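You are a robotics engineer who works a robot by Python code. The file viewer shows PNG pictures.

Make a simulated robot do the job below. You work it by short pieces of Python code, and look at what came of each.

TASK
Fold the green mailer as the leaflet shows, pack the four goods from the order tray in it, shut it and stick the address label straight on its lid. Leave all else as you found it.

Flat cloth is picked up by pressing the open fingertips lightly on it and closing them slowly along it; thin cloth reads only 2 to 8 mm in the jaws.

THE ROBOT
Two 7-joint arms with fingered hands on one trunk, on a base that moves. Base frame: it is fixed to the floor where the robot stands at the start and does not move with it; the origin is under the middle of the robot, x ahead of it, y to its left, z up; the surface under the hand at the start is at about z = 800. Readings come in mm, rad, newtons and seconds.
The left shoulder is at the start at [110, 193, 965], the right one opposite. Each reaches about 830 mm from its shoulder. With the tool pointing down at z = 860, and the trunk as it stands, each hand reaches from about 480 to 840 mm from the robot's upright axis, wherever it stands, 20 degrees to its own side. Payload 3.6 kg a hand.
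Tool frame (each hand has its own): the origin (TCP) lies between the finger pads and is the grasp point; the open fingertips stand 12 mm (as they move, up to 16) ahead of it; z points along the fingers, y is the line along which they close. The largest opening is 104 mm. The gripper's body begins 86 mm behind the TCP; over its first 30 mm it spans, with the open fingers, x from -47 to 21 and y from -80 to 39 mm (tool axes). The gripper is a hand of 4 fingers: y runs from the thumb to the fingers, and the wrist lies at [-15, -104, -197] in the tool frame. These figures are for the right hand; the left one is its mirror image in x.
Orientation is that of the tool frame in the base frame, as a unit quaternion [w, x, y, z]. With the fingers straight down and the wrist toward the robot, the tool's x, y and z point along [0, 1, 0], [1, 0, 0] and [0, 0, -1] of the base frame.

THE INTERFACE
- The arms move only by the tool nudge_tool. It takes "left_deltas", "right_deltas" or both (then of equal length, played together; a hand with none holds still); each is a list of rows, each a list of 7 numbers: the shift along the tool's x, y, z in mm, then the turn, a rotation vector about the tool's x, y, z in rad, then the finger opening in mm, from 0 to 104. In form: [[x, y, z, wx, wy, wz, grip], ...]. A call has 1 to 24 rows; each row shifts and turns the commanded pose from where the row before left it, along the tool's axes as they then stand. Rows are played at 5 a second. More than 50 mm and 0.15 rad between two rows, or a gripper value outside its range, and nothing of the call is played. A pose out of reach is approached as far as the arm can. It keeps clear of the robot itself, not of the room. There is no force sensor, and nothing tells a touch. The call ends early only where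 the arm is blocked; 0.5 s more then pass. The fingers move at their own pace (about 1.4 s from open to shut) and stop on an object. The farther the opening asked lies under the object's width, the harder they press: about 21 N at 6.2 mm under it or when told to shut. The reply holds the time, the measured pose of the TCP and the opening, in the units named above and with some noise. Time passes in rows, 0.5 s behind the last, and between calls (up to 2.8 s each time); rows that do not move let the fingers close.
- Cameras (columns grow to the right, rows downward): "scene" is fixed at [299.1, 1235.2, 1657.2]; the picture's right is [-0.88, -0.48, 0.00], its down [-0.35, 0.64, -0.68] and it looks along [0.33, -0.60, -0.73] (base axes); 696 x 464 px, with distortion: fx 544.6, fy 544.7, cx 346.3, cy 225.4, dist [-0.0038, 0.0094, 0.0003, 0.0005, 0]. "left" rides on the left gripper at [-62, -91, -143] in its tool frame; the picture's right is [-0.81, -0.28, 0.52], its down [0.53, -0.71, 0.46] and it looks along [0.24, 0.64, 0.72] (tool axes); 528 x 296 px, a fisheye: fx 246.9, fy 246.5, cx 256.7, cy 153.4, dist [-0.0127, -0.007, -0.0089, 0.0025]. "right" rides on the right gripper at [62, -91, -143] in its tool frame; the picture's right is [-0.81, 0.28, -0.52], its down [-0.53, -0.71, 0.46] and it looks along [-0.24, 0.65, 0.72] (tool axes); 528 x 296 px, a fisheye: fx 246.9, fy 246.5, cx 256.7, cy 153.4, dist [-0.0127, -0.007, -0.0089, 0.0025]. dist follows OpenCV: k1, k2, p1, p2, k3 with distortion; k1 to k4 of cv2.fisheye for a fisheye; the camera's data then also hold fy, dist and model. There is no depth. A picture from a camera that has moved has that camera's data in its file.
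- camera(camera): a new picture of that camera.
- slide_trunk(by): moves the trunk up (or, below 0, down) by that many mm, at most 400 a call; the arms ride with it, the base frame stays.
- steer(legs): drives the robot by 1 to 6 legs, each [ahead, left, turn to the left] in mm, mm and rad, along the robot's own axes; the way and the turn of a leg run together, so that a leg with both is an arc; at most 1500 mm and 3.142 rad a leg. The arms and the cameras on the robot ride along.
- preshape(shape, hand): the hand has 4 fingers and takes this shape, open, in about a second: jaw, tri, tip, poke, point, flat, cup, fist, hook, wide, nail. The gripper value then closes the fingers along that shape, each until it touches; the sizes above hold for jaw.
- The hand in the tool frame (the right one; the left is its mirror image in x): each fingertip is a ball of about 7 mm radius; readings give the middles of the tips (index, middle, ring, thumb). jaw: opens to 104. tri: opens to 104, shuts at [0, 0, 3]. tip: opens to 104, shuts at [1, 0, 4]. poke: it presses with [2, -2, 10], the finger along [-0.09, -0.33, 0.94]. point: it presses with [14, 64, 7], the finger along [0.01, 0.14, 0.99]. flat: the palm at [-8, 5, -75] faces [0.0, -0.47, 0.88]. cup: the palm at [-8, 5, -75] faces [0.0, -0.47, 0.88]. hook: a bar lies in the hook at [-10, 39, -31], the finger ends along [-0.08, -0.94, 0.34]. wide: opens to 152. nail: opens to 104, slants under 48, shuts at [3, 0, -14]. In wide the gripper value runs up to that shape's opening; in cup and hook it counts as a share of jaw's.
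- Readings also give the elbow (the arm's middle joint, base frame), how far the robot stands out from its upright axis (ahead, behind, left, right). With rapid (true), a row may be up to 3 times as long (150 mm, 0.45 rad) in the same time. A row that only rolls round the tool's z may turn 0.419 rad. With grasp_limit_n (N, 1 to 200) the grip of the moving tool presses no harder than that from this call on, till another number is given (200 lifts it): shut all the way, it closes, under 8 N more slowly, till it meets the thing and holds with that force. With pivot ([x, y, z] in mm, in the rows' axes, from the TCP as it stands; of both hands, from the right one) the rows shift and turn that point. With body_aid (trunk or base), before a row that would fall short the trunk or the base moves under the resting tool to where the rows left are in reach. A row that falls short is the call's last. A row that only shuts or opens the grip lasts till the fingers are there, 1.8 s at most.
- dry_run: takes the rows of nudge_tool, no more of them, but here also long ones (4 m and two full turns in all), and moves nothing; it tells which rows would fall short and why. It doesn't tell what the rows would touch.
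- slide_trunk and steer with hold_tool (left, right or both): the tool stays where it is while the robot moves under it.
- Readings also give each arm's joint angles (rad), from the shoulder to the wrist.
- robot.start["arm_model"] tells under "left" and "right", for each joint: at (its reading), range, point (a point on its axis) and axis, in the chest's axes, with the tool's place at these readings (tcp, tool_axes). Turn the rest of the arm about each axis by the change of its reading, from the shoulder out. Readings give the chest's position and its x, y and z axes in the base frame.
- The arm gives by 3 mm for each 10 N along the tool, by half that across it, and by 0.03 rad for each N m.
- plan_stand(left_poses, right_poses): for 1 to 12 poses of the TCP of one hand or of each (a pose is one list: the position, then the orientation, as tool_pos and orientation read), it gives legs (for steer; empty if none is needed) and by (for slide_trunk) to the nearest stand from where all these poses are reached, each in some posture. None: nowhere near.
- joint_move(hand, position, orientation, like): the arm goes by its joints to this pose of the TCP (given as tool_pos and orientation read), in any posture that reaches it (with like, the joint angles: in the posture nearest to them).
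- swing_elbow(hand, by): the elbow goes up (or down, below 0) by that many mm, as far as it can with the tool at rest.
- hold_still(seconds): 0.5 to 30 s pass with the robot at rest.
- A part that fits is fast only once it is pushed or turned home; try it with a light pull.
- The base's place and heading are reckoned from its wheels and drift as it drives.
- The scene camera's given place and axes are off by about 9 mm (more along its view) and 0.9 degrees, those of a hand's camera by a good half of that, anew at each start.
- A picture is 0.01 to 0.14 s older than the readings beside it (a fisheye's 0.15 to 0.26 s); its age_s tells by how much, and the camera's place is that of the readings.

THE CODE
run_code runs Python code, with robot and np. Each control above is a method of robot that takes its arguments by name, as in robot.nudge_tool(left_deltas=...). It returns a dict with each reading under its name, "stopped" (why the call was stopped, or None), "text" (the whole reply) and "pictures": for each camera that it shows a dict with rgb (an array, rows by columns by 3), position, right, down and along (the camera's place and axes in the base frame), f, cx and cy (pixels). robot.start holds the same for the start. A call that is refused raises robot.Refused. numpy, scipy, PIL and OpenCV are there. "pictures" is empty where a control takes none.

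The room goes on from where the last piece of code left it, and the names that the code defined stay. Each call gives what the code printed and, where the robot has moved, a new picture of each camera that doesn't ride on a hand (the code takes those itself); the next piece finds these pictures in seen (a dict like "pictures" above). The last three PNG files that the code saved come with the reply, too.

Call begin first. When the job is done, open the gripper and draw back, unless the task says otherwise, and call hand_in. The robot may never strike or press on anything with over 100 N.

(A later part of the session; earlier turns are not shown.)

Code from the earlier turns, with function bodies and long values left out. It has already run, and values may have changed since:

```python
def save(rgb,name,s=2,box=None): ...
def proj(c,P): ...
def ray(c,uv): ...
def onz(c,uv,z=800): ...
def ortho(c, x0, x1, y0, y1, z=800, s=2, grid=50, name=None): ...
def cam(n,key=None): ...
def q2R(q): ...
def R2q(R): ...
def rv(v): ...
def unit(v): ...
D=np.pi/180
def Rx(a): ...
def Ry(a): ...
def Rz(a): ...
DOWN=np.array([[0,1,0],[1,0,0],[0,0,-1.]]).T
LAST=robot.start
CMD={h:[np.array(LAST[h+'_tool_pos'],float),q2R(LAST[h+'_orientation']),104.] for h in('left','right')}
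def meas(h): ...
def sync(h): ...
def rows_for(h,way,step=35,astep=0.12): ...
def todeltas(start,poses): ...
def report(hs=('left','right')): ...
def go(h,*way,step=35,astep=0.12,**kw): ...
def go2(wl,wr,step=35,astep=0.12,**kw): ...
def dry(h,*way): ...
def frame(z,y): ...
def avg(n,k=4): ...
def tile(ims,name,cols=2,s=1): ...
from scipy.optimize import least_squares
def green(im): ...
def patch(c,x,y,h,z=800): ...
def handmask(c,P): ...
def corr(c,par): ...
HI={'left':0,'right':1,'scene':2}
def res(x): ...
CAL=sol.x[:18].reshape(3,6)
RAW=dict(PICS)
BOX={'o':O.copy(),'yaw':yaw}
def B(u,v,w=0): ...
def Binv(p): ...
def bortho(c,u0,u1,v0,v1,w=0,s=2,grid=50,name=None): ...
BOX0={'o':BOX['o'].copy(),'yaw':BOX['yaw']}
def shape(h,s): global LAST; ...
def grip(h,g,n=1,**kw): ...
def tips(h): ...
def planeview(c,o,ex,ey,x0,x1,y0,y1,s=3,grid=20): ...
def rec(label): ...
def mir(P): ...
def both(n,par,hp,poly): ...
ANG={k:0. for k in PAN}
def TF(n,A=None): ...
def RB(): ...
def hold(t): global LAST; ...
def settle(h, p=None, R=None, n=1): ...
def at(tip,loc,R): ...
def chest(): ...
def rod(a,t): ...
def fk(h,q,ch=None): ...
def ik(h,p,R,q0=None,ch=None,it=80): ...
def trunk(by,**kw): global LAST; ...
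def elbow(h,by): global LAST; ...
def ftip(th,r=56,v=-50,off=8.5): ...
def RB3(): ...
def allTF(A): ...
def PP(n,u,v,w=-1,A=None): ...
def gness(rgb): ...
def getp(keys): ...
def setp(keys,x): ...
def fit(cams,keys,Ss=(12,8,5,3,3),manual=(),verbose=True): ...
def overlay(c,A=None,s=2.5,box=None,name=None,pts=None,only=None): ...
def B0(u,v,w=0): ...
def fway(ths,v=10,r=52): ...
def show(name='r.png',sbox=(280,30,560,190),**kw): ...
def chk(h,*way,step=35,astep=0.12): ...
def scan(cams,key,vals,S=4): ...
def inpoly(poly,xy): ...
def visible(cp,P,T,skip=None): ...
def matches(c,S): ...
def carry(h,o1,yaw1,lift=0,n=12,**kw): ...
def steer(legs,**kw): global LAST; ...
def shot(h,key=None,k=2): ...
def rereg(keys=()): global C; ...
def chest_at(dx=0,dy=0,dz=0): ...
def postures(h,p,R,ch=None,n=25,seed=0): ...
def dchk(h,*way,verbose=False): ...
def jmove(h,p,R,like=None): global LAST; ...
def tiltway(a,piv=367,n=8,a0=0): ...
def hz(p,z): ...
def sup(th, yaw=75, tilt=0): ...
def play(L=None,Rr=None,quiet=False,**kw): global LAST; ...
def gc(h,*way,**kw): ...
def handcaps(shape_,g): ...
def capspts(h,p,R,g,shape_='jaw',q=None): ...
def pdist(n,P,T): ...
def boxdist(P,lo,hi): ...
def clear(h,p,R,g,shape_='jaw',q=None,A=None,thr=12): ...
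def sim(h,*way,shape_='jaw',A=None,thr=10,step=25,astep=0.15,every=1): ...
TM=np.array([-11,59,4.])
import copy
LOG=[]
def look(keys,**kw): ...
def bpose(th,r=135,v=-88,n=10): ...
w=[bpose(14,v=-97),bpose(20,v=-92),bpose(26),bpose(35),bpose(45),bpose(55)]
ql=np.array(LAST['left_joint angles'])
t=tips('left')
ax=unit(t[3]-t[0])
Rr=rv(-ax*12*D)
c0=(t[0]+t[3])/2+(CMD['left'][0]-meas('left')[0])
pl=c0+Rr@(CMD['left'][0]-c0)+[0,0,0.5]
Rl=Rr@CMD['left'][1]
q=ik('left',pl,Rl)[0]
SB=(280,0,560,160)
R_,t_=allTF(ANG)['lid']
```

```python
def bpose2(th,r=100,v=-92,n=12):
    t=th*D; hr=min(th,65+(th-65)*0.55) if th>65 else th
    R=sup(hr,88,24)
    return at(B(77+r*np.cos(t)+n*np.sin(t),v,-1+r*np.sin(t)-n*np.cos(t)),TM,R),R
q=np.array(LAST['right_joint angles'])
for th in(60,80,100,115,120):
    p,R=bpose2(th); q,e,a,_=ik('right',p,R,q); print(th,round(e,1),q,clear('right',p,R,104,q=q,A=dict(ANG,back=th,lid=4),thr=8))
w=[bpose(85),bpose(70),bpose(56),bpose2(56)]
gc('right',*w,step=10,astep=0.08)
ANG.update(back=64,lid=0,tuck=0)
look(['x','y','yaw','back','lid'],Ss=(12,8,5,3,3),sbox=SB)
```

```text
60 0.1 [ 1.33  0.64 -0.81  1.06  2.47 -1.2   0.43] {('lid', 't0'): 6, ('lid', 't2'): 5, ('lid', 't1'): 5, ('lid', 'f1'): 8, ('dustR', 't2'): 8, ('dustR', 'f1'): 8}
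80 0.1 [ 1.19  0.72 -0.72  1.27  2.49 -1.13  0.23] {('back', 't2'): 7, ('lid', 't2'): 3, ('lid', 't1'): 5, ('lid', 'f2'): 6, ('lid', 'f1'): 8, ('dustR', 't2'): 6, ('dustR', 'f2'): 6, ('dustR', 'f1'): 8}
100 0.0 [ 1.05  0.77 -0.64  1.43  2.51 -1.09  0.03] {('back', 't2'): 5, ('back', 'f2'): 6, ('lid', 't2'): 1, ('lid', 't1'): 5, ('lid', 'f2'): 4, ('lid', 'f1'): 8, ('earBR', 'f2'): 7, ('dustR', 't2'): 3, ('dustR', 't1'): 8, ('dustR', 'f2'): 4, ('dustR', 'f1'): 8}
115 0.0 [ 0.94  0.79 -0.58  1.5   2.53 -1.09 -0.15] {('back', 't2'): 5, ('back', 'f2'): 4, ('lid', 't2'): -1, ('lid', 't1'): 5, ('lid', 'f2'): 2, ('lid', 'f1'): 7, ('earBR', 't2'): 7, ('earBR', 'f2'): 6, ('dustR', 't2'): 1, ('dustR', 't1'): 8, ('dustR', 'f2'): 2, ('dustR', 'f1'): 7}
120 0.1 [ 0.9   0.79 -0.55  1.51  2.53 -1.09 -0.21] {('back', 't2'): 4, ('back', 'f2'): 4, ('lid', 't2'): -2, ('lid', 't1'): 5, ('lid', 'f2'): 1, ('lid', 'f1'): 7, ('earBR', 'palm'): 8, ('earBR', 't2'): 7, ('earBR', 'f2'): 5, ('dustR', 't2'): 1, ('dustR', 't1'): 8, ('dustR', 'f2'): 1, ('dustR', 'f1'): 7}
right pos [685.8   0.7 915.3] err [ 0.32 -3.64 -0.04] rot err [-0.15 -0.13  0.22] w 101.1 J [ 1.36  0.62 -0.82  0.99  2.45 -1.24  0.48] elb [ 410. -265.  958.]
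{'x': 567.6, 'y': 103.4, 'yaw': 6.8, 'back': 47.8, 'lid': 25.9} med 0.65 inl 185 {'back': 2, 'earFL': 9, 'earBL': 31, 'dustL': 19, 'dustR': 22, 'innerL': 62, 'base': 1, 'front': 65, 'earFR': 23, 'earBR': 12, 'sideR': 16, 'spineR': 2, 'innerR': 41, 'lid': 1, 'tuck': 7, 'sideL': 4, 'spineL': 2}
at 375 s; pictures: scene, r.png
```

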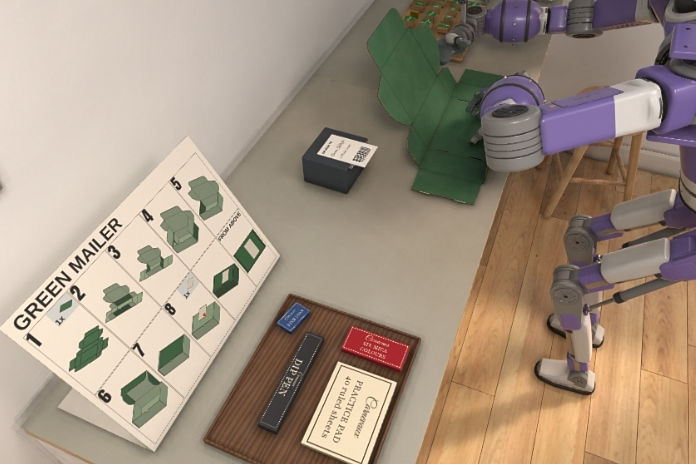

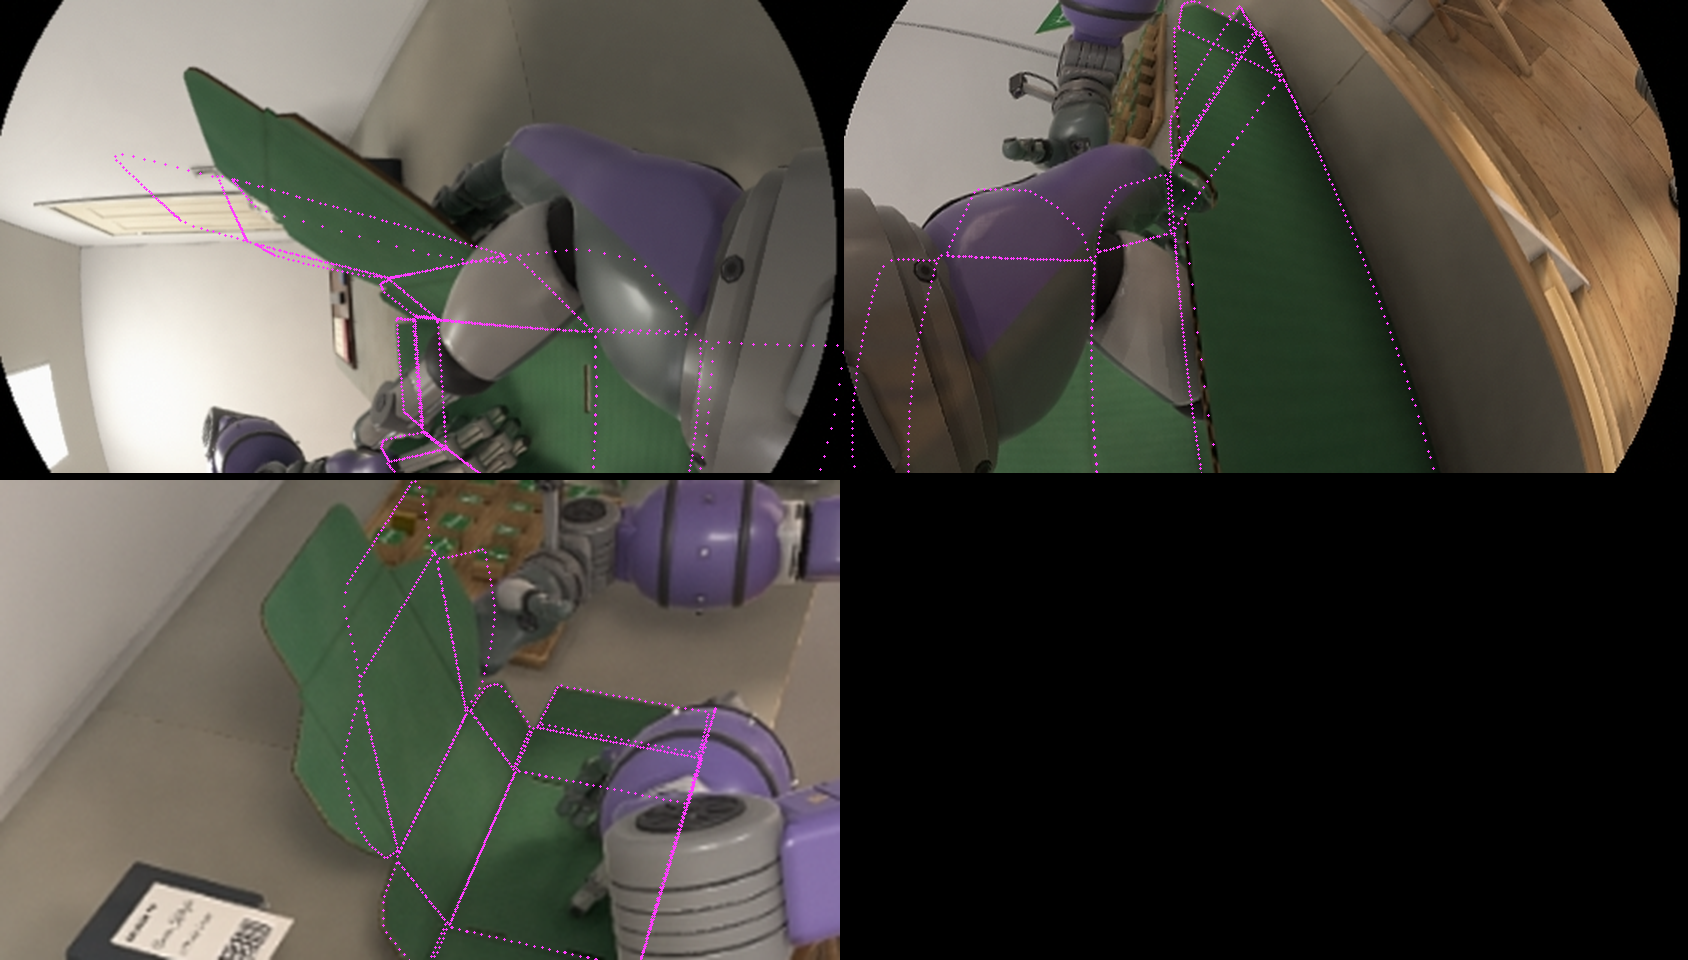

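```python
import itertools
def score(cams,S=3):
    T=allTF(ANG); n=0
    for c in cams:
        for nm,pl,uv,nn in matches(c,S):
            r=((proj(c,pl@T[nm][0].T+T[nm][1])-uv)*nn).sum(1); n+=np.exp(-(r/2.5)**2).sum()
    return n
def mfit(keys,grid,cams=None,Ss=(6,4,3,3),top=3):
    cams=cams or list(C.values()); ks=list(grid); allk=list(dict.fromkeys(keys+ks)); x0=getp(allk); sc=[]
    for vals in itertools.product(*grid.values()):
        setp(ks,vals); sc.append((score(cams,5),vals))
    sc.sort(key=lambda t:-t[0]); best=None
    for s_,vals in sc[:top]:
        setp(allk,x0); setp(ks,vals); fit(cams,keys,Ss=Ss,verbose=False); s2=score(cams)
        if best is None or s2>best[0]: best=(s2,getp(allk))
    setp(allk,best[1]); fit(cams,keys,Ss=(3,))
def mlook(keys,grid,name='r.png',hs=('right','left','scene'),sbox=None,**kw):
    global C
    C={h:shot(h) for h in hs}; mfit(keys,grid,**kw); show(name,sbox or SB); LOG.append((dict(C),copy.deepcopy(BOX),dict(ANG),list(keys),CAL.copy()))
LOG.pop()
BOX['o'][:2]=[567,111]; ANG.update(tuck=0,dustR=21)
mfit(['x','y','yaw','back','lid'],{'back':np.arange(48,68,4),'lid':[-6,0]})
gc('right',*[bpose2(t) for t in(65,75,85,95,105)],step=8,astep=0.06)
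mlook(['x','y','yaw','back','lid'],{'back':np.arange(96,116,4),'lid':[0,5,10]})
R_,t_=allTF(ANG)['lid']; print((tips('right')-t_)@R_)
```

```text
{'x': 567.0, 'y': 108.4, 'yaw': 6.8, 'back': 52.7, 'lid': 1.5} med 0.77 inl 285 {'lid': 20, 'tuck': 93, 'earFL': 8, 'earBL': 26, 'dustL': 65, 'dustR': 55, 'innerL': 56, 'base': 1, 'front': 64, 'earFR': 25, 'sideR': 15, 'spineR': 2, 'innerR': 46, 'back': 1, 'earBR': 12, 'sideL': 5, 'spineL': 2}
right pos [595.2 -11.8 912.9] err [ 2.98 -2.39 -1.15] rot err [-0.09 -0.36  0.15] w 100.1 J [ 0.99  0.76 -0.56  1.44  2.47 -1.13 -0.01] elb [ 327. -311.  924.]
{'x': 566.9, 'y': 111.2, 'yaw': 6.6, 'back': 103.4, 'lid': 0.4} med 0.6 inl 434 {'lid': 72, 'tuck': 67, 'earBL': 29, 'dustL': 63, 'dustR': 98, 'innerL': 55, 'base': 40, 'front': 62, 'earFR': 25, 'earBR': 20, 'sideR': 25, 'spineR': 3, 'innerR': 39, 'back': 50, 'earFL': 2, 'sideL': 16, 'spineL': 2}
[[ 192.02  -98.66  -18.87]
 [ 175.41  -97.9   -13.4 ]
 [ 159.45  -99.02  -11.5 ]
 [ 214.09 -148.76   87.28]]
at 378 s; pictures: scene, r.png
```

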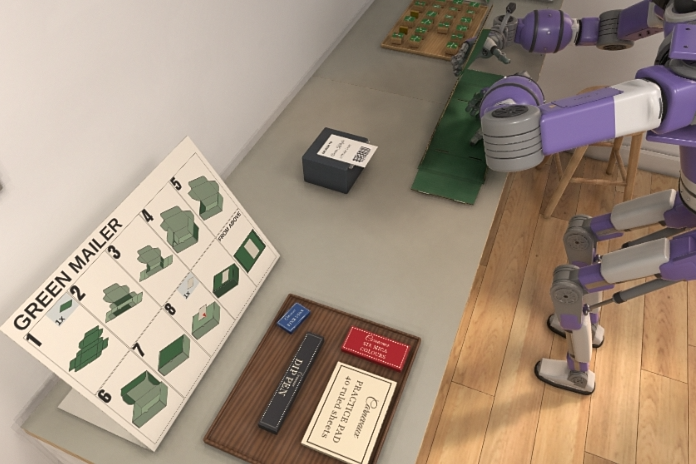

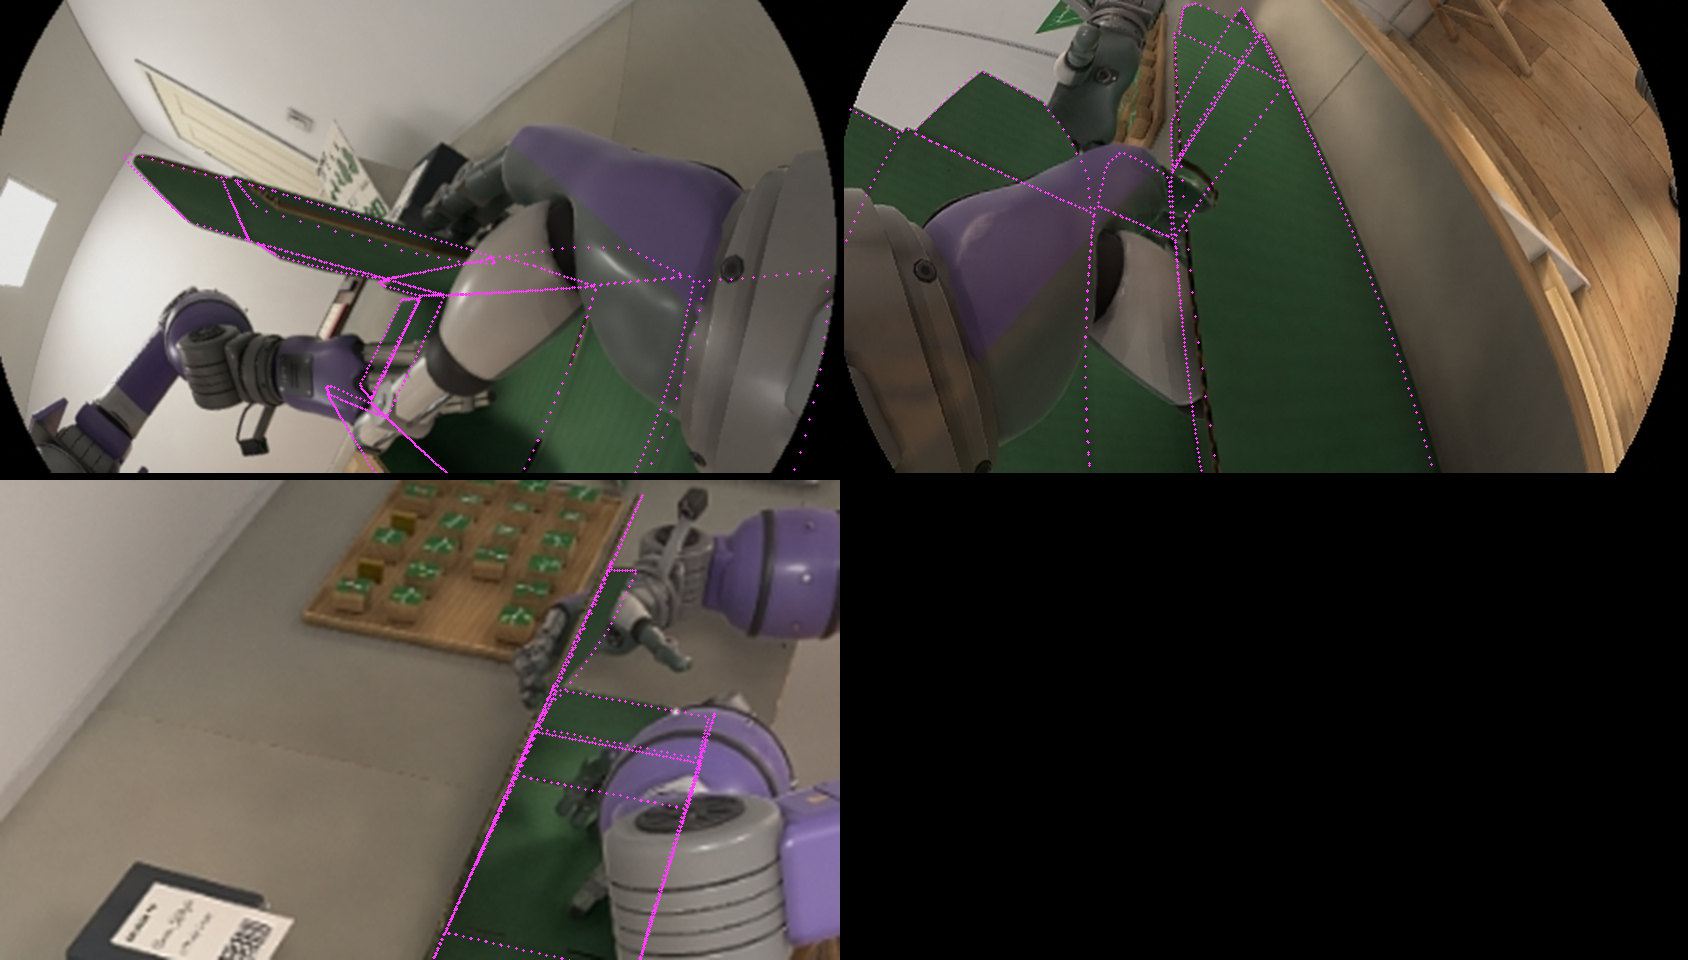

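```python
gc('right',*[bpose2(t) for t in(112,119)],step=6,astep=0.06)
mlook(['x','y','yaw','back','lid'],{'back':np.arange(110,124,3),'lid':[0,5]},name='l.png')
hold(3)
gc('right',*[bpose2(t) for t in(108,96,84,72)],step=10,astep=0.08)
mlook(['x','y','yaw','back','lid'],{'back':np.arange(72,100,4),'lid':[-3,2]})
```

```text
right pos [569.  -13.5 899.7] err [ 2.26 -3.9  -0.89] rot err [-0.13 -0.19 -0.05] w 101.1 J [ 0.88  0.76 -0.49  1.5   2.47 -1.12 -0.17] elb [ 303. -312.  912.]
{'x': 569.7, 'y': 105.0, 'yaw': 5.6, 'back': 115.6, 'lid': 6.4} med 0.58 inl 331 {'front': 55, 'lid': 26, 'tuck': 53, 'earBL': 22, 'dustL': 23, 'dustR': 52, 'sideL': 25, 'spineL': 3, 'innerL': 52, 'base': 40, 'earFR': 23, 'earBR': 17, 'sideR': 26, 'spineR': 3, 'innerR': 21, 'back': 42, 'earFL': 10}
right pos [655.7 -13.3 920.3] err [ 0.5  -6.09 -0.91] rot err [ 0.   -0.05  0.14] w 101.1 J [ 1.21  0.69 -0.69  1.19  2.44 -1.18  0.31] elb [ 374. -286.  943.]
{'x': 567.2, 'y': 108.3, 'yaw': 6.4, 'back': 85.4, 'lid': 3.5} med 0.51 inl 281 {'lid': 12, 'tuck': 82, 'dustR': 69, 'innerL': 54, 'base': 1, 'front': 63, 'earFR': 23, 'earBR': 6, 'sideR': 15, 'spineR': 2, 'innerR': 39, 'back': 2, 'earFL': 1, 'earBL': 19, 'dustL': 30, 'sideL': 11, 'spineL': 2}
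at 386 s; pictures: scene, l.png, r.png
```

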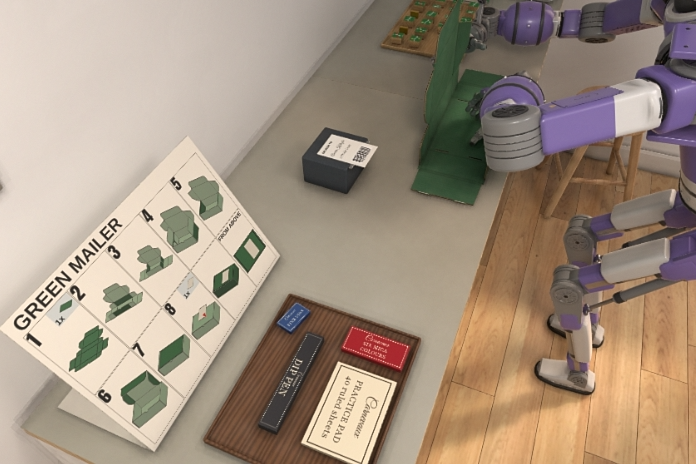

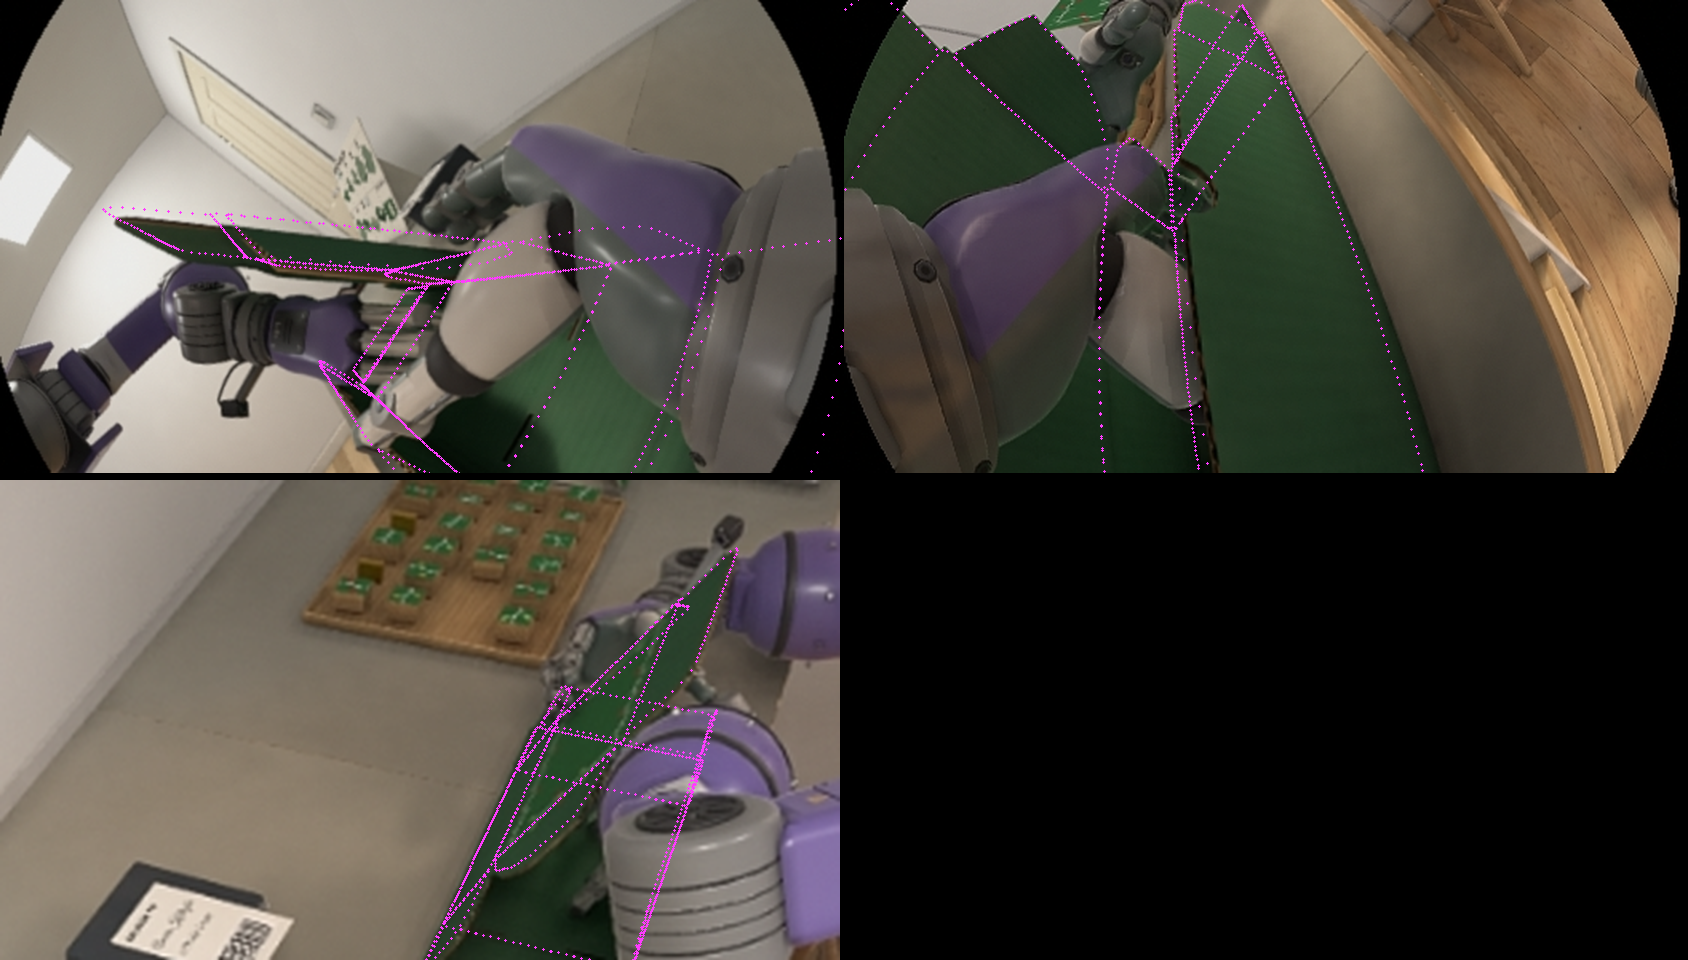

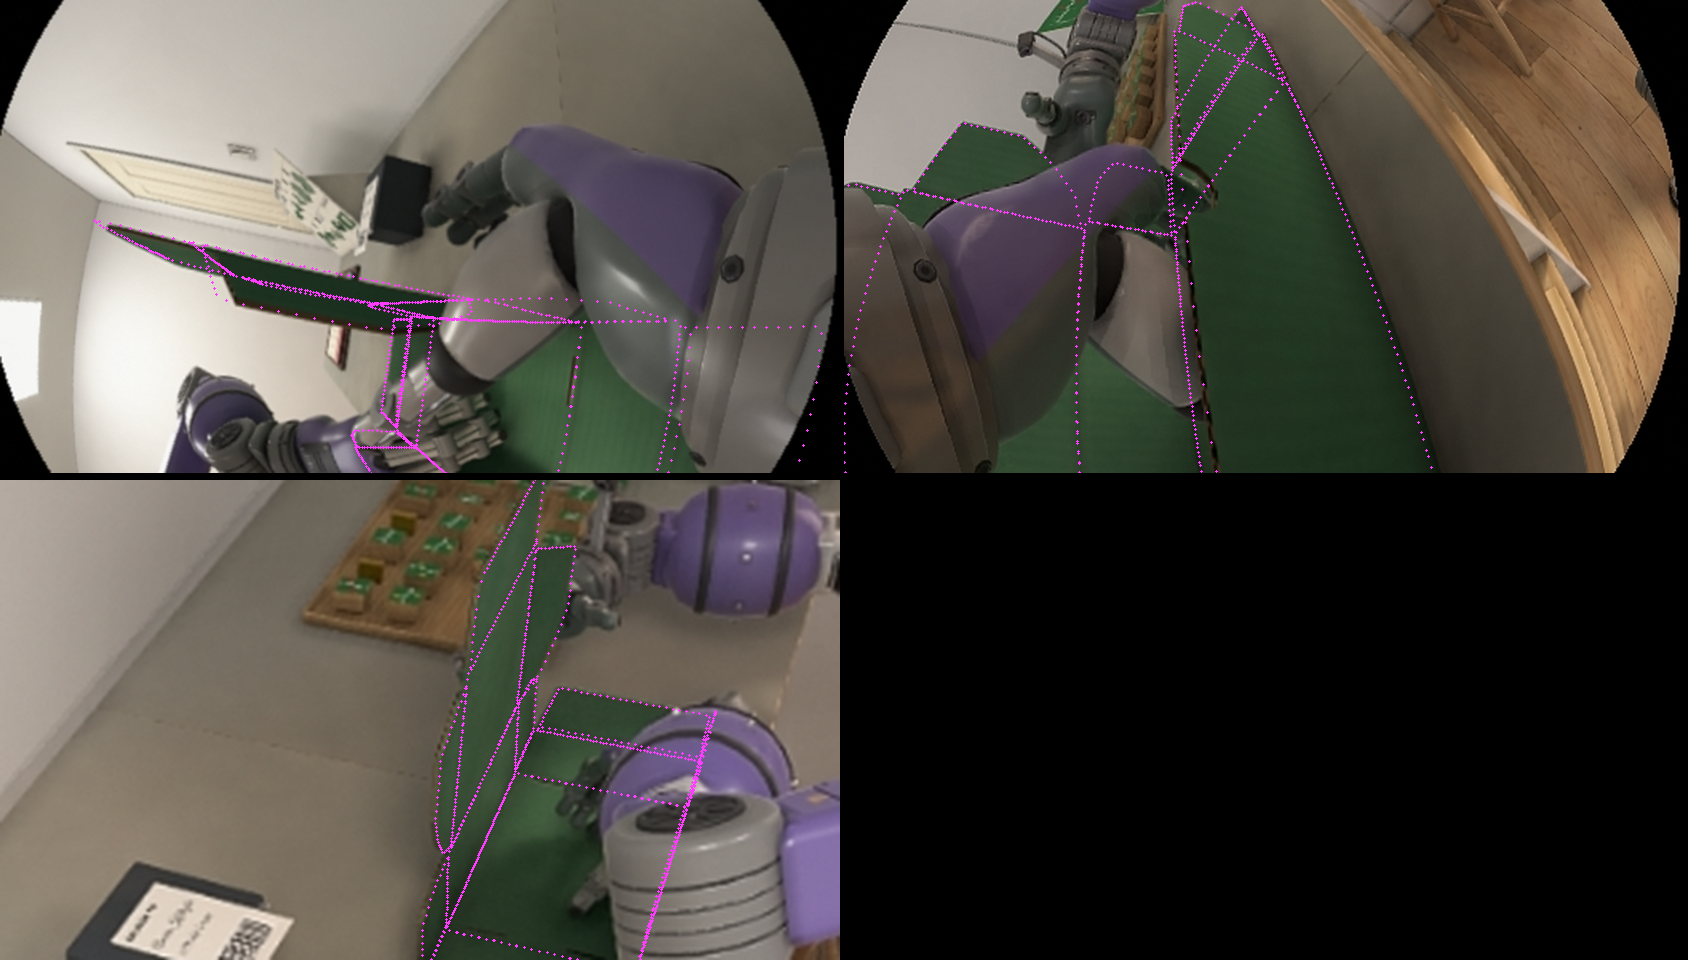

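```python
p=CMD['right'][0]; gc('right',(p-RB()[:,1]*110+[0,0,10],None),(p-RB()[:,1]*130-RB()[:,0]*80+[0,0,110],None),quiet=True)
go('left',(CMD['left'][0]+[0,0,25],None),step=8,quiet=True); sync('left')
w=[(B(-10,15,60),RB()@Ry(-15)@Rz(-80)@DOWN),(B(-20,40,125),RB()@Ry(-10)@Rz(-75)@DOWN),(B(-20,230,150),RB()@Rz(-55)@DOWN,104)]
sim('left',*w); gc('left',*w,quiet=True)
sync('right'); w=[(B(0,-270,190),RB()@Rz(50)@Ry(-20)@DOWN)]
sim('right',*w); gc('right',*w)
ANG.update(back=88,lid=0)
look(['x','y','yaw','front','back','lid','dustR'],Ss=(6,4,3,3),sbox=SB)
```

```text
left end q [ 2.55  1.45 -1.96  2.19  1.76 -0.94 -0.21] clear {}
right end q [ 0.84  1.21 -0.01  1.98  1.83 -1.1  -0.53] clear {}
right pos [ 599.9 -160.4  991.1] err [ 2.56 -0.36 -1.5 ] rot err [ 0.01  0.07 -0.28] w 101.1 J [ 0.87  1.19 -0.02  1.97  1.82 -1.12 -0.52] elb [ 271. -400. 1026.]
{'x': 569.4, 'y': 109.7, 'yaw': 6.8, 'front': 87.8, 'back': 86.6, 'lid': 2.4, 'dustR': 20.7} med 0.92 inl 499 {'base': 95, 'front': 160, 'back': 5, 'lid': 16, 'tuck': 72, 'earFL': 68, 'earFR': 48, 'earBL': 49, 'earBR': 35, 'dustL': 68, 'dustR': 56, 'sideL': 41, 'sideR': 27, 'spineR': 2, 'innerL': 105, 'innerR': 85, 'spineL': 4}
at 401 s; pictures: scene, r.png
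```

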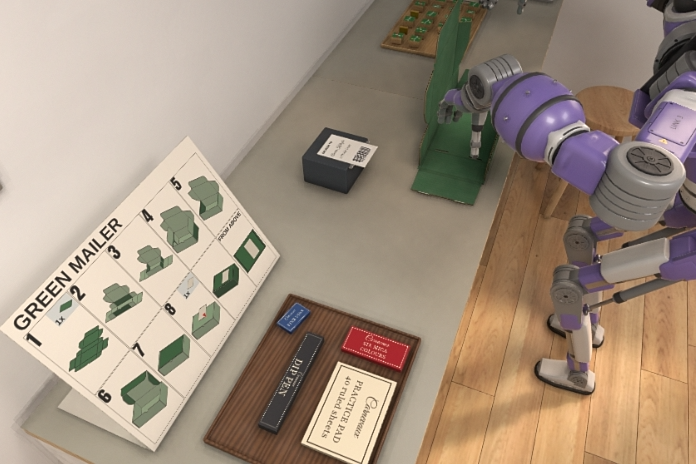

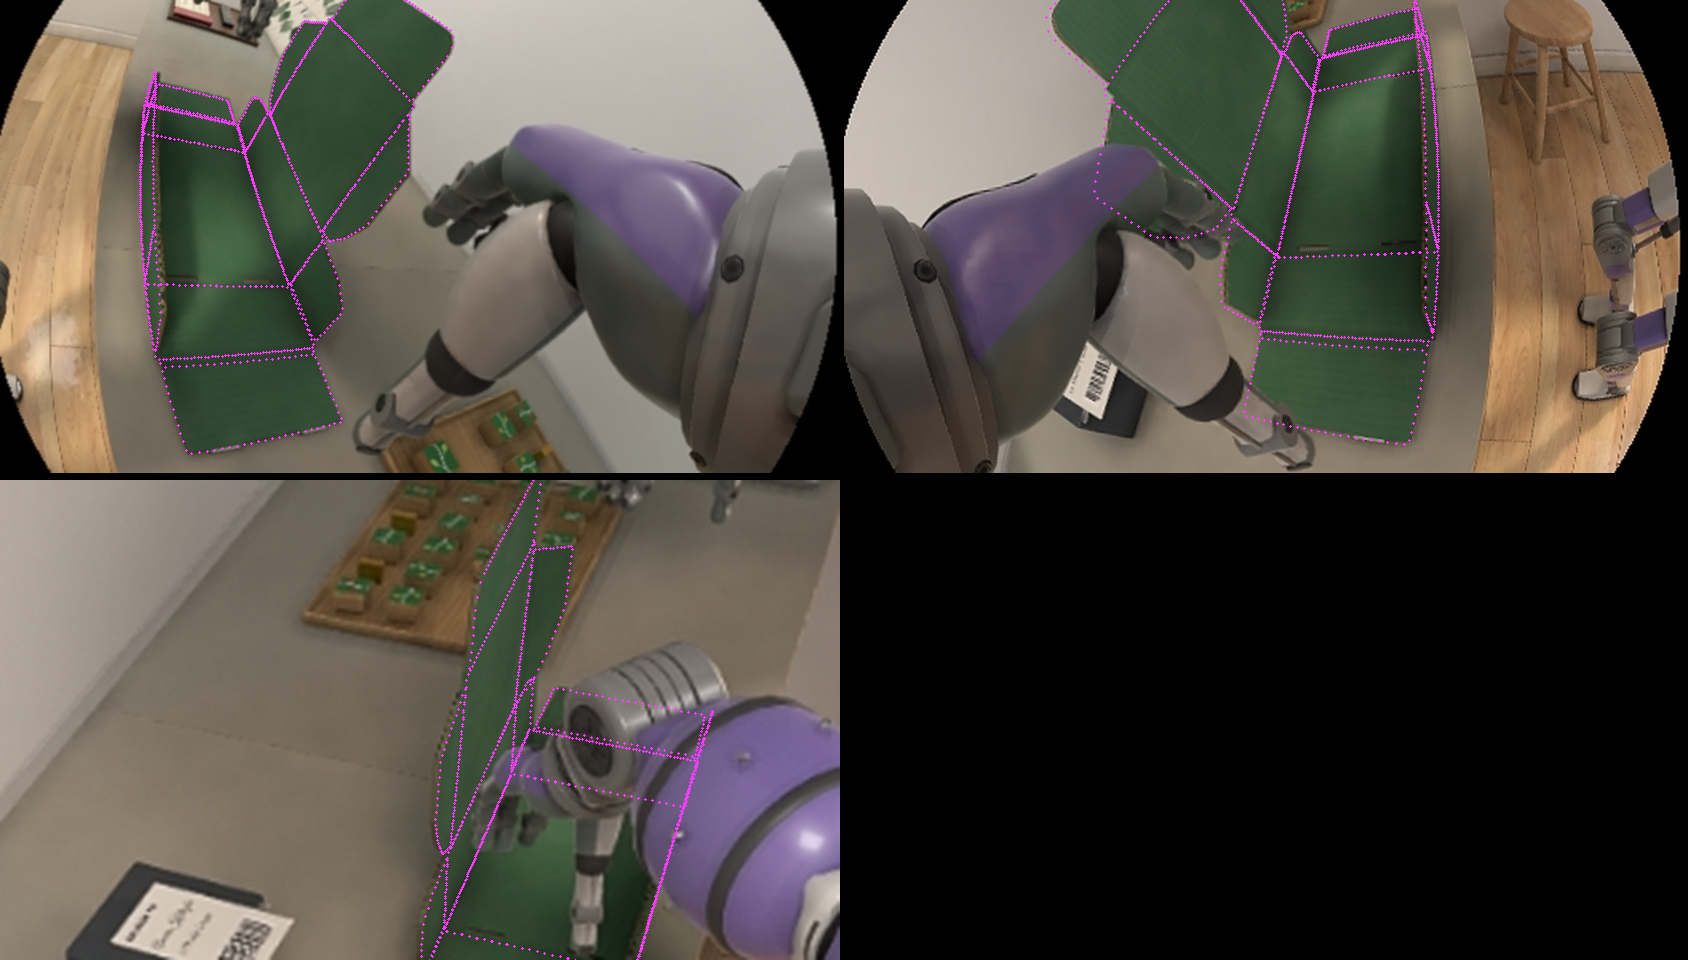

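```python
VW=[C['left'],C['right']]
def mirp(p): return (p[0],-p[1],p[2])
poses=[((-20,-250,70),65,-35),((-10,-330,170),80,-5),((-150,-250,110),30,-30),((-110,-230,230),25,-10)]
for p,yw,pt in poses:
    wr=[(B(*p),RB()@Rz(yw)@Ry(pt)@DOWN)]; pl=np.array(mirp(p),float)
    if p[0]<-100: pl[1]+=30
    wl=[(B(*pl),RB()@Rz(-yw)@Ry(pt)@DOWN)]
    for h,w in(('right',wr),('left',wl)):
        q=ik(h,*w[0])[0]; cl_=clear(h,*w[0],104,q=q,thr=15)
        if not cl_ and dchk(h,*w):
            go(h,*w,quiet=True); hold(0.5); VW.append(shot(h,k=3))
        else: print('skip',h,p,cl_)
VW.append(shot('scene',k=4)); print(len(VW))
tile([overlay(c,s=1) for c in VW[:-1]],'r.png',3)
```

```text
right 10 rows: right hand would fall short: row 10 (row 10: joint 4 at its end (1 is at the shoulder); short by 13.0 mm and 0.07 rad; the last pose is in reach with the trunk moved by 50.0 mm; with body_aid the robot looks for a place from which the rows are in reach)
skip right (-150, -250, 110) {}
left 10 rows: left hand would fall short: row 9, 10 (row 9: joint 4 at its end (1 is at the shoulder); short by 10.0 mm and 0.052 rad; the last pose is in reach with the trunk moved by 50.0 mm; with body_aid the robot looks for a place from which the rows are in reach)
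skip left (-150, -250, 110) {}
right 10 rows: right hand would fall short: row 10 (row 10: joint 4 at its end (1 is at the shoulder); short by 9.0 mm and 0.052 rad; the last pose is in reach with the trunk moved by -50.0 mm; with body_aid the robot looks for a place from which the rows are in reach)
skip right (-110, -230, 230) {}
left 10 rows: left hand would fall short: row 9, 10 (row 9: joint 4 at its end (1 is at the shoulder); short by 9.0 mm and 0.052 rad; the last pose is in reach with the trunk moved by -100.0 mm; with body_aid the robot looks for a place from which the rows are in reach)
skip left (-110, -230, 230) {}
7
at 431 s; pictures: scene, r.png
```

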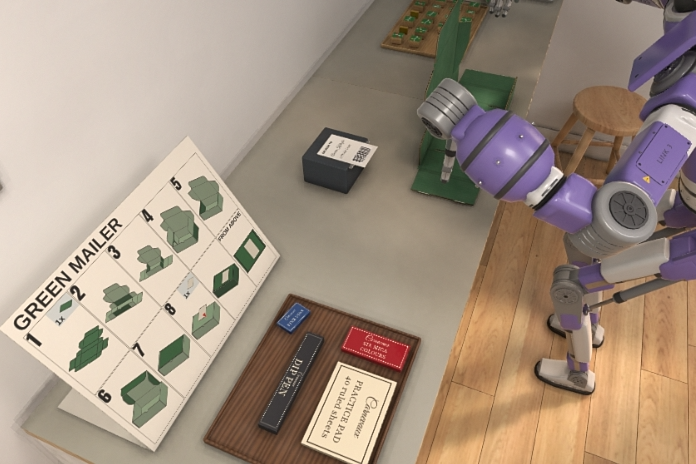

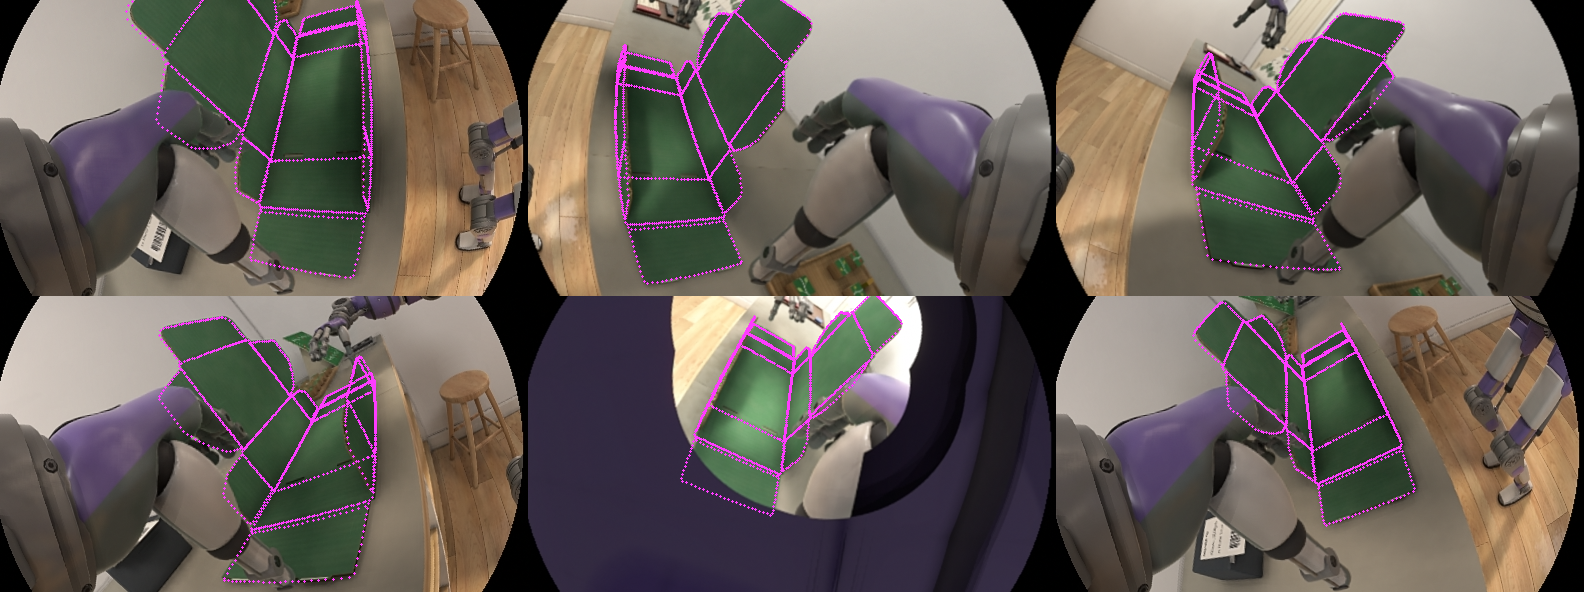

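```python
CUR=(copy.deepcopy(BOX),dict(ANG))
flatB={'o':BOX0['o']+[0,0,.4],'yaw':BOX0['yaw'],'tilt':np.zeros(2)}
G=[([c for i,c in enumerate(VW) if i!=4],copy.deepcopy(BOX),dict(ANG),['x','y','z','yaw','front','back','lid','dustR','tuck','dustL']),
   ([dict(corr(RAW[v],CAL[HI[RAW[v]['hand']]])) for v in('l0','l2','l3','l4','r0','r1','r2','r3')],flatB,{k:0. for k in ANG},['x','y','z','yaw'])]
for i in(0,2,3,5): G.append((list(LOG[i][0].values()),copy.deepcopy(LOG[i][1]),dict(LOG[i][2]),list(dict.fromkeys(LOG[i][3]+['front','dustR']))))
def load(g):
    BOX.update(copy.deepcopy(g[1])); ANG.update(g[2])
dc=np.zeros((3,6)); GX=[]
for g in G: load(g); GX.append(getp(g[3]))
for S in(8,5,3):
    MM=[]
    for g,gx in zip(G,GX):
        load(g); setp(g[3],gx); MM.append([[(n,pl[::2],uv[::2],nn[::2]) for n,pl,uv,nn in matches(corr(c,dc[HI[c['hand']]]),S)] for c in g[0]])
    sz=np.cumsum([18]+[len(g[3]) for g in G]); sc_=np.tile([1,1,1,.005,.005,.005],3)
    def rs(x):
        d=(x[:18]*sc_).reshape(3,6); r=[(x[:18]/np.array([4,4,4,2,2,2]*2+[3,3,3,.5,.5,.5]))]
        for i,g in enumerate(G):
            load(g); setp(g[3],x[sz[i]:sz[i+1]]); T=allTF(ANG)
            for c,ms in zip(g[0],MM[i]):
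                if not ms: continue
                cc=corr({k:v for k,v in c.items() if k not in('rgb','g')},d[HI[c['hand']]]); P=np.concatenate([pl@T[n][0].T+T[n][1] for n,pl,uv,nn in ms])
                r.append(((proj(cc,P)-np.concatenate([m[2] for m in ms]))*np.concatenate([m[3] for m in ms])).sum(1))
        return np.concatenate(r)
    x0=np.concatenate([dc.ravel()/sc_]+GX); r0=rs(x0)
    s_=least_squares(rs,x0,loss='cauchy',f_scale=max(0.8,S/4),max_nfev=8); r=rs(s_.x)
    dc=(s_.x[:18]*sc_).reshape(3,6); GX=[s_.x[sz[i]:sz[i+1]] for i in range(len(G))]
    print(S,len(r),np.median(np.abs(r0)).round(3),np.median(np.abs(r)).round(3)); print(dc[:,:3],dc[:,3:]/D)
for g,gx in zip(G,GX): print(dict(zip(g[3],gx.round(1).tolist())))
load(G[0]); setp(G[0][3],GX[0])
```

```text
8 3468 0.82 0.627
[[ -0.     3.79  -3.12]
 [ -3.92   1.43  -1.69]
 [  0.05  11.48 -27.2 ]] [[ 0.01 -0.16  0.1 ]
 [ 0.15  0.09  0.01]
 [-0.05 -0.04 -0.45]]
5 3499 0.622 0.579
[[  0.36   4.37  -3.25]
 [ -4.44   1.11  -1.61]
 [ -1.38  12.44 -24.84]] [[-0.   -0.22  0.05]
 [ 0.16  0.1  -0.07]
 [-0.03  0.05 -0.52]]
3 3465 0.574 0.546
[[  0.78   4.26  -3.44]
 [ -3.88   1.04  -1.55]
 [  1.69  16.22 -20.27]] [[-0.02 -0.26 -0.01]
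 [ 0.19  0.02 -0.11]
 [ 0.15 -0.04 -0.6 ]]
{'x': 568.5, 'y': 111.5, 'z': 800.4, 'yaw': 6.8, 'front': 88.0, 'back': 88.6, 'lid': -0.4, 'dustR': 20.3, 'tuck': 1.0, 'dustL': -1.0}
{'x': 587.1, 'y': 110.1, 'z': 800.3, 'yaw': 5.4}
{'x': 590.8, 'y': 108.0, 'z': 934.0, 'yaw': 3.4, 'tx': 1.1, 'ty': 24.5, 'back': 5.2, 'lid': -0.9, 'front': 87.1, 'dustR': 18.8}
{'x': 565.1, 'y': 117.2, 'yaw': 6.1, 'back': 11.8, 'lid': -2.0, 'dustR': 22.1, 'front': 91.2}
{'x': 568.2, 'y': 117.6, 'yaw': 7.1, 'back': 56.5, 'lid': 5.3, 'dustR': 19.0, 'tuck': -1.6, 'front': 91.5}
{'x': 566.8, 'y': 115.9, 'yaw': 6.8, 'back': 106.7, 'lid': -3.8, 'front': 89.5, 'dustR': 16.7}
at 431 s; pictures: none, as the robot has not moved
```

```python
for i in(0,1):
    load(G[i]); setp(G[i][3],GX[i]); BOX['o'][2]=802.3; ks=[k for k in G[i][3] if k!='z']; G[i]=(G[i][0],copy.deepcopy(BOX),dict(ANG),ks); GX[i]=getp(ks)
for S in(5,3):
    MM=[]
    for g,gx in zip(G,GX):
        load(g); setp(g[3],gx); MM.append([[(n,pl[::2],uv[::2],nn[::2]) for n,pl,uv,nn in matches(corr(c,dc[HI[c['hand']]]),S)] for c in g[0]])
    sz=np.cumsum([18]+[len(g[3]) for g in G])
    x0=np.concatenate([dc.ravel()/sc_]+GX); r0=rs(x0)
    s_=least_squares(rs,x0,loss='cauchy',f_scale=max(0.8,S/4),max_nfev=10); r=rs(s_.x)
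    dc=(s_.x[:18]*sc_).reshape(3,6); GX=[s_.x[sz[i]:sz[i+1]] for i in range(len(G))]
    print(S,len(r),np.median(np.abs(r0)).round(3),np.median(np.abs(r)).round(3)); print(dc[:,:3],dc[:,3:]/D)
for g,gx in zip(G,GX): print(dict(zip(g[3],gx.round(1).tolist())))
load(G[0]); setp(G[0][3],GX[0])
CAL0=CAL.copy(); CAL=CAL+dc; print(CAL)
ANG.update(tuck=0,dustL=0,lid=0)
gc('right',(B(0,-270,150),RB()@Rz(55)@Ry(-20)@DOWN)); gc('left',(B(0,270,150),RB()@Rz(-55)@Ry(-20)@DOWN))
look(['x','y','yaw','front','back','lid','dustR'],Ss=(6,4,3,3),sbox=SB)
```

```text
5 3446 0.673 0.572
[[  0.06   3.87  -3.68]
 [ -3.78  -0.17  -3.5 ]
 [  0.55  11.77 -22.36]] [[ 0.12 -0.2   0.01]
 [ 0.15  0.16 -0.11]
 [ 0.01  0.03 -0.62]]
3 3469 0.588 0.535
[[ -0.09   3.62  -3.68]
 [ -3.42   0.25  -3.41]
 [  3.15  11.85 -17.25]] [[ 0.09 -0.19  0.  ]
 [ 0.16  0.11 -0.09]
 [ 0.07 -0.04 -0.7 ]]
{'x': 568.1, 'y': 110.9, 'yaw': 6.7, 'front': 88.1, 'back': 88.6, 'lid': -0.5, 'dustR': 20.3, 'tuck': 0.4, 'dustL': -1.3}
{'x': 587.0, 'y': 109.7, 'yaw': 5.3}
{'x': 592.2, 'y': 106.2, 'z': 934.3, 'yaw': 3.4, 'tx': 1.2, 'ty': 24.1, 'back': 4.7, 'lid': -1.0, 'front': 87.4, 'dustR': 19.0}
{'x': 565.5, 'y': 115.5, 'yaw': 6.0, 'back': 13.5, 'lid': -4.1, 'dustR': 21.8, 'front': 91.6}
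{'x': 568.7, 'y': 115.5, 'yaw': 7.0, 'back': 57.0, 'lid': 4.6, 'dustR': 19.0, 'tuck': -1.7, 'front': 91.8}
{'x': 567.6, 'y': 111.1, 'yaw': 6.7, 'back': 106.8, 'lid': -4.0, 'front': 90.3, 'dustR': 16.9}
[[  2.92  -0.68   0.47   0.01  -0.     0.01]
 [ -0.53   6.51  -1.58  -0.     0.    -0.  ]
 [ -1.68  14.88 -12.71  -0.    -0.01   0.  ]]
right pos [ 600.2 -157.6  952.3] err [ 0.42 -0.37  0.  ] rot err [-0.19  0.34 -0.02] w 101.1 J [ 0.85  1.12 -0.06  1.9   1.84 -1.17 -0.69] elb [ 275. -386. 1004.]
left pos [534.  380.9 952. ] err [-2.5   1.85 -0.3 ] rot err [-0.1  -0.29  0.06] w 96.3 J [ 0.3   1.2   0.41  2.07  1.86 -1.01 -0.63] elb [ 162.  569. 1024.]
{'x': 567.8, 'y': 111.0, 'yaw': 6.7, 'front': 88.2, 'back': 88.4, 'lid': -0.0, 'dustR': 20.2} med 0.49 inl 818 {'base': 81, 'front': 173, 'back': 5, 'lid': 19, 'tuck': 76, 'earFL': 61, 'earFR': 71, 'earBL': 55, 'earBR': 34, 'dustL': 87, 'dustR': 83, 'sideL': 43, 'sideR': 39, 'spineR': 3, 'innerL': 120, 'innerR': 109, 'spineL': 4}
at 442 s; pictures: scene, r.png
```

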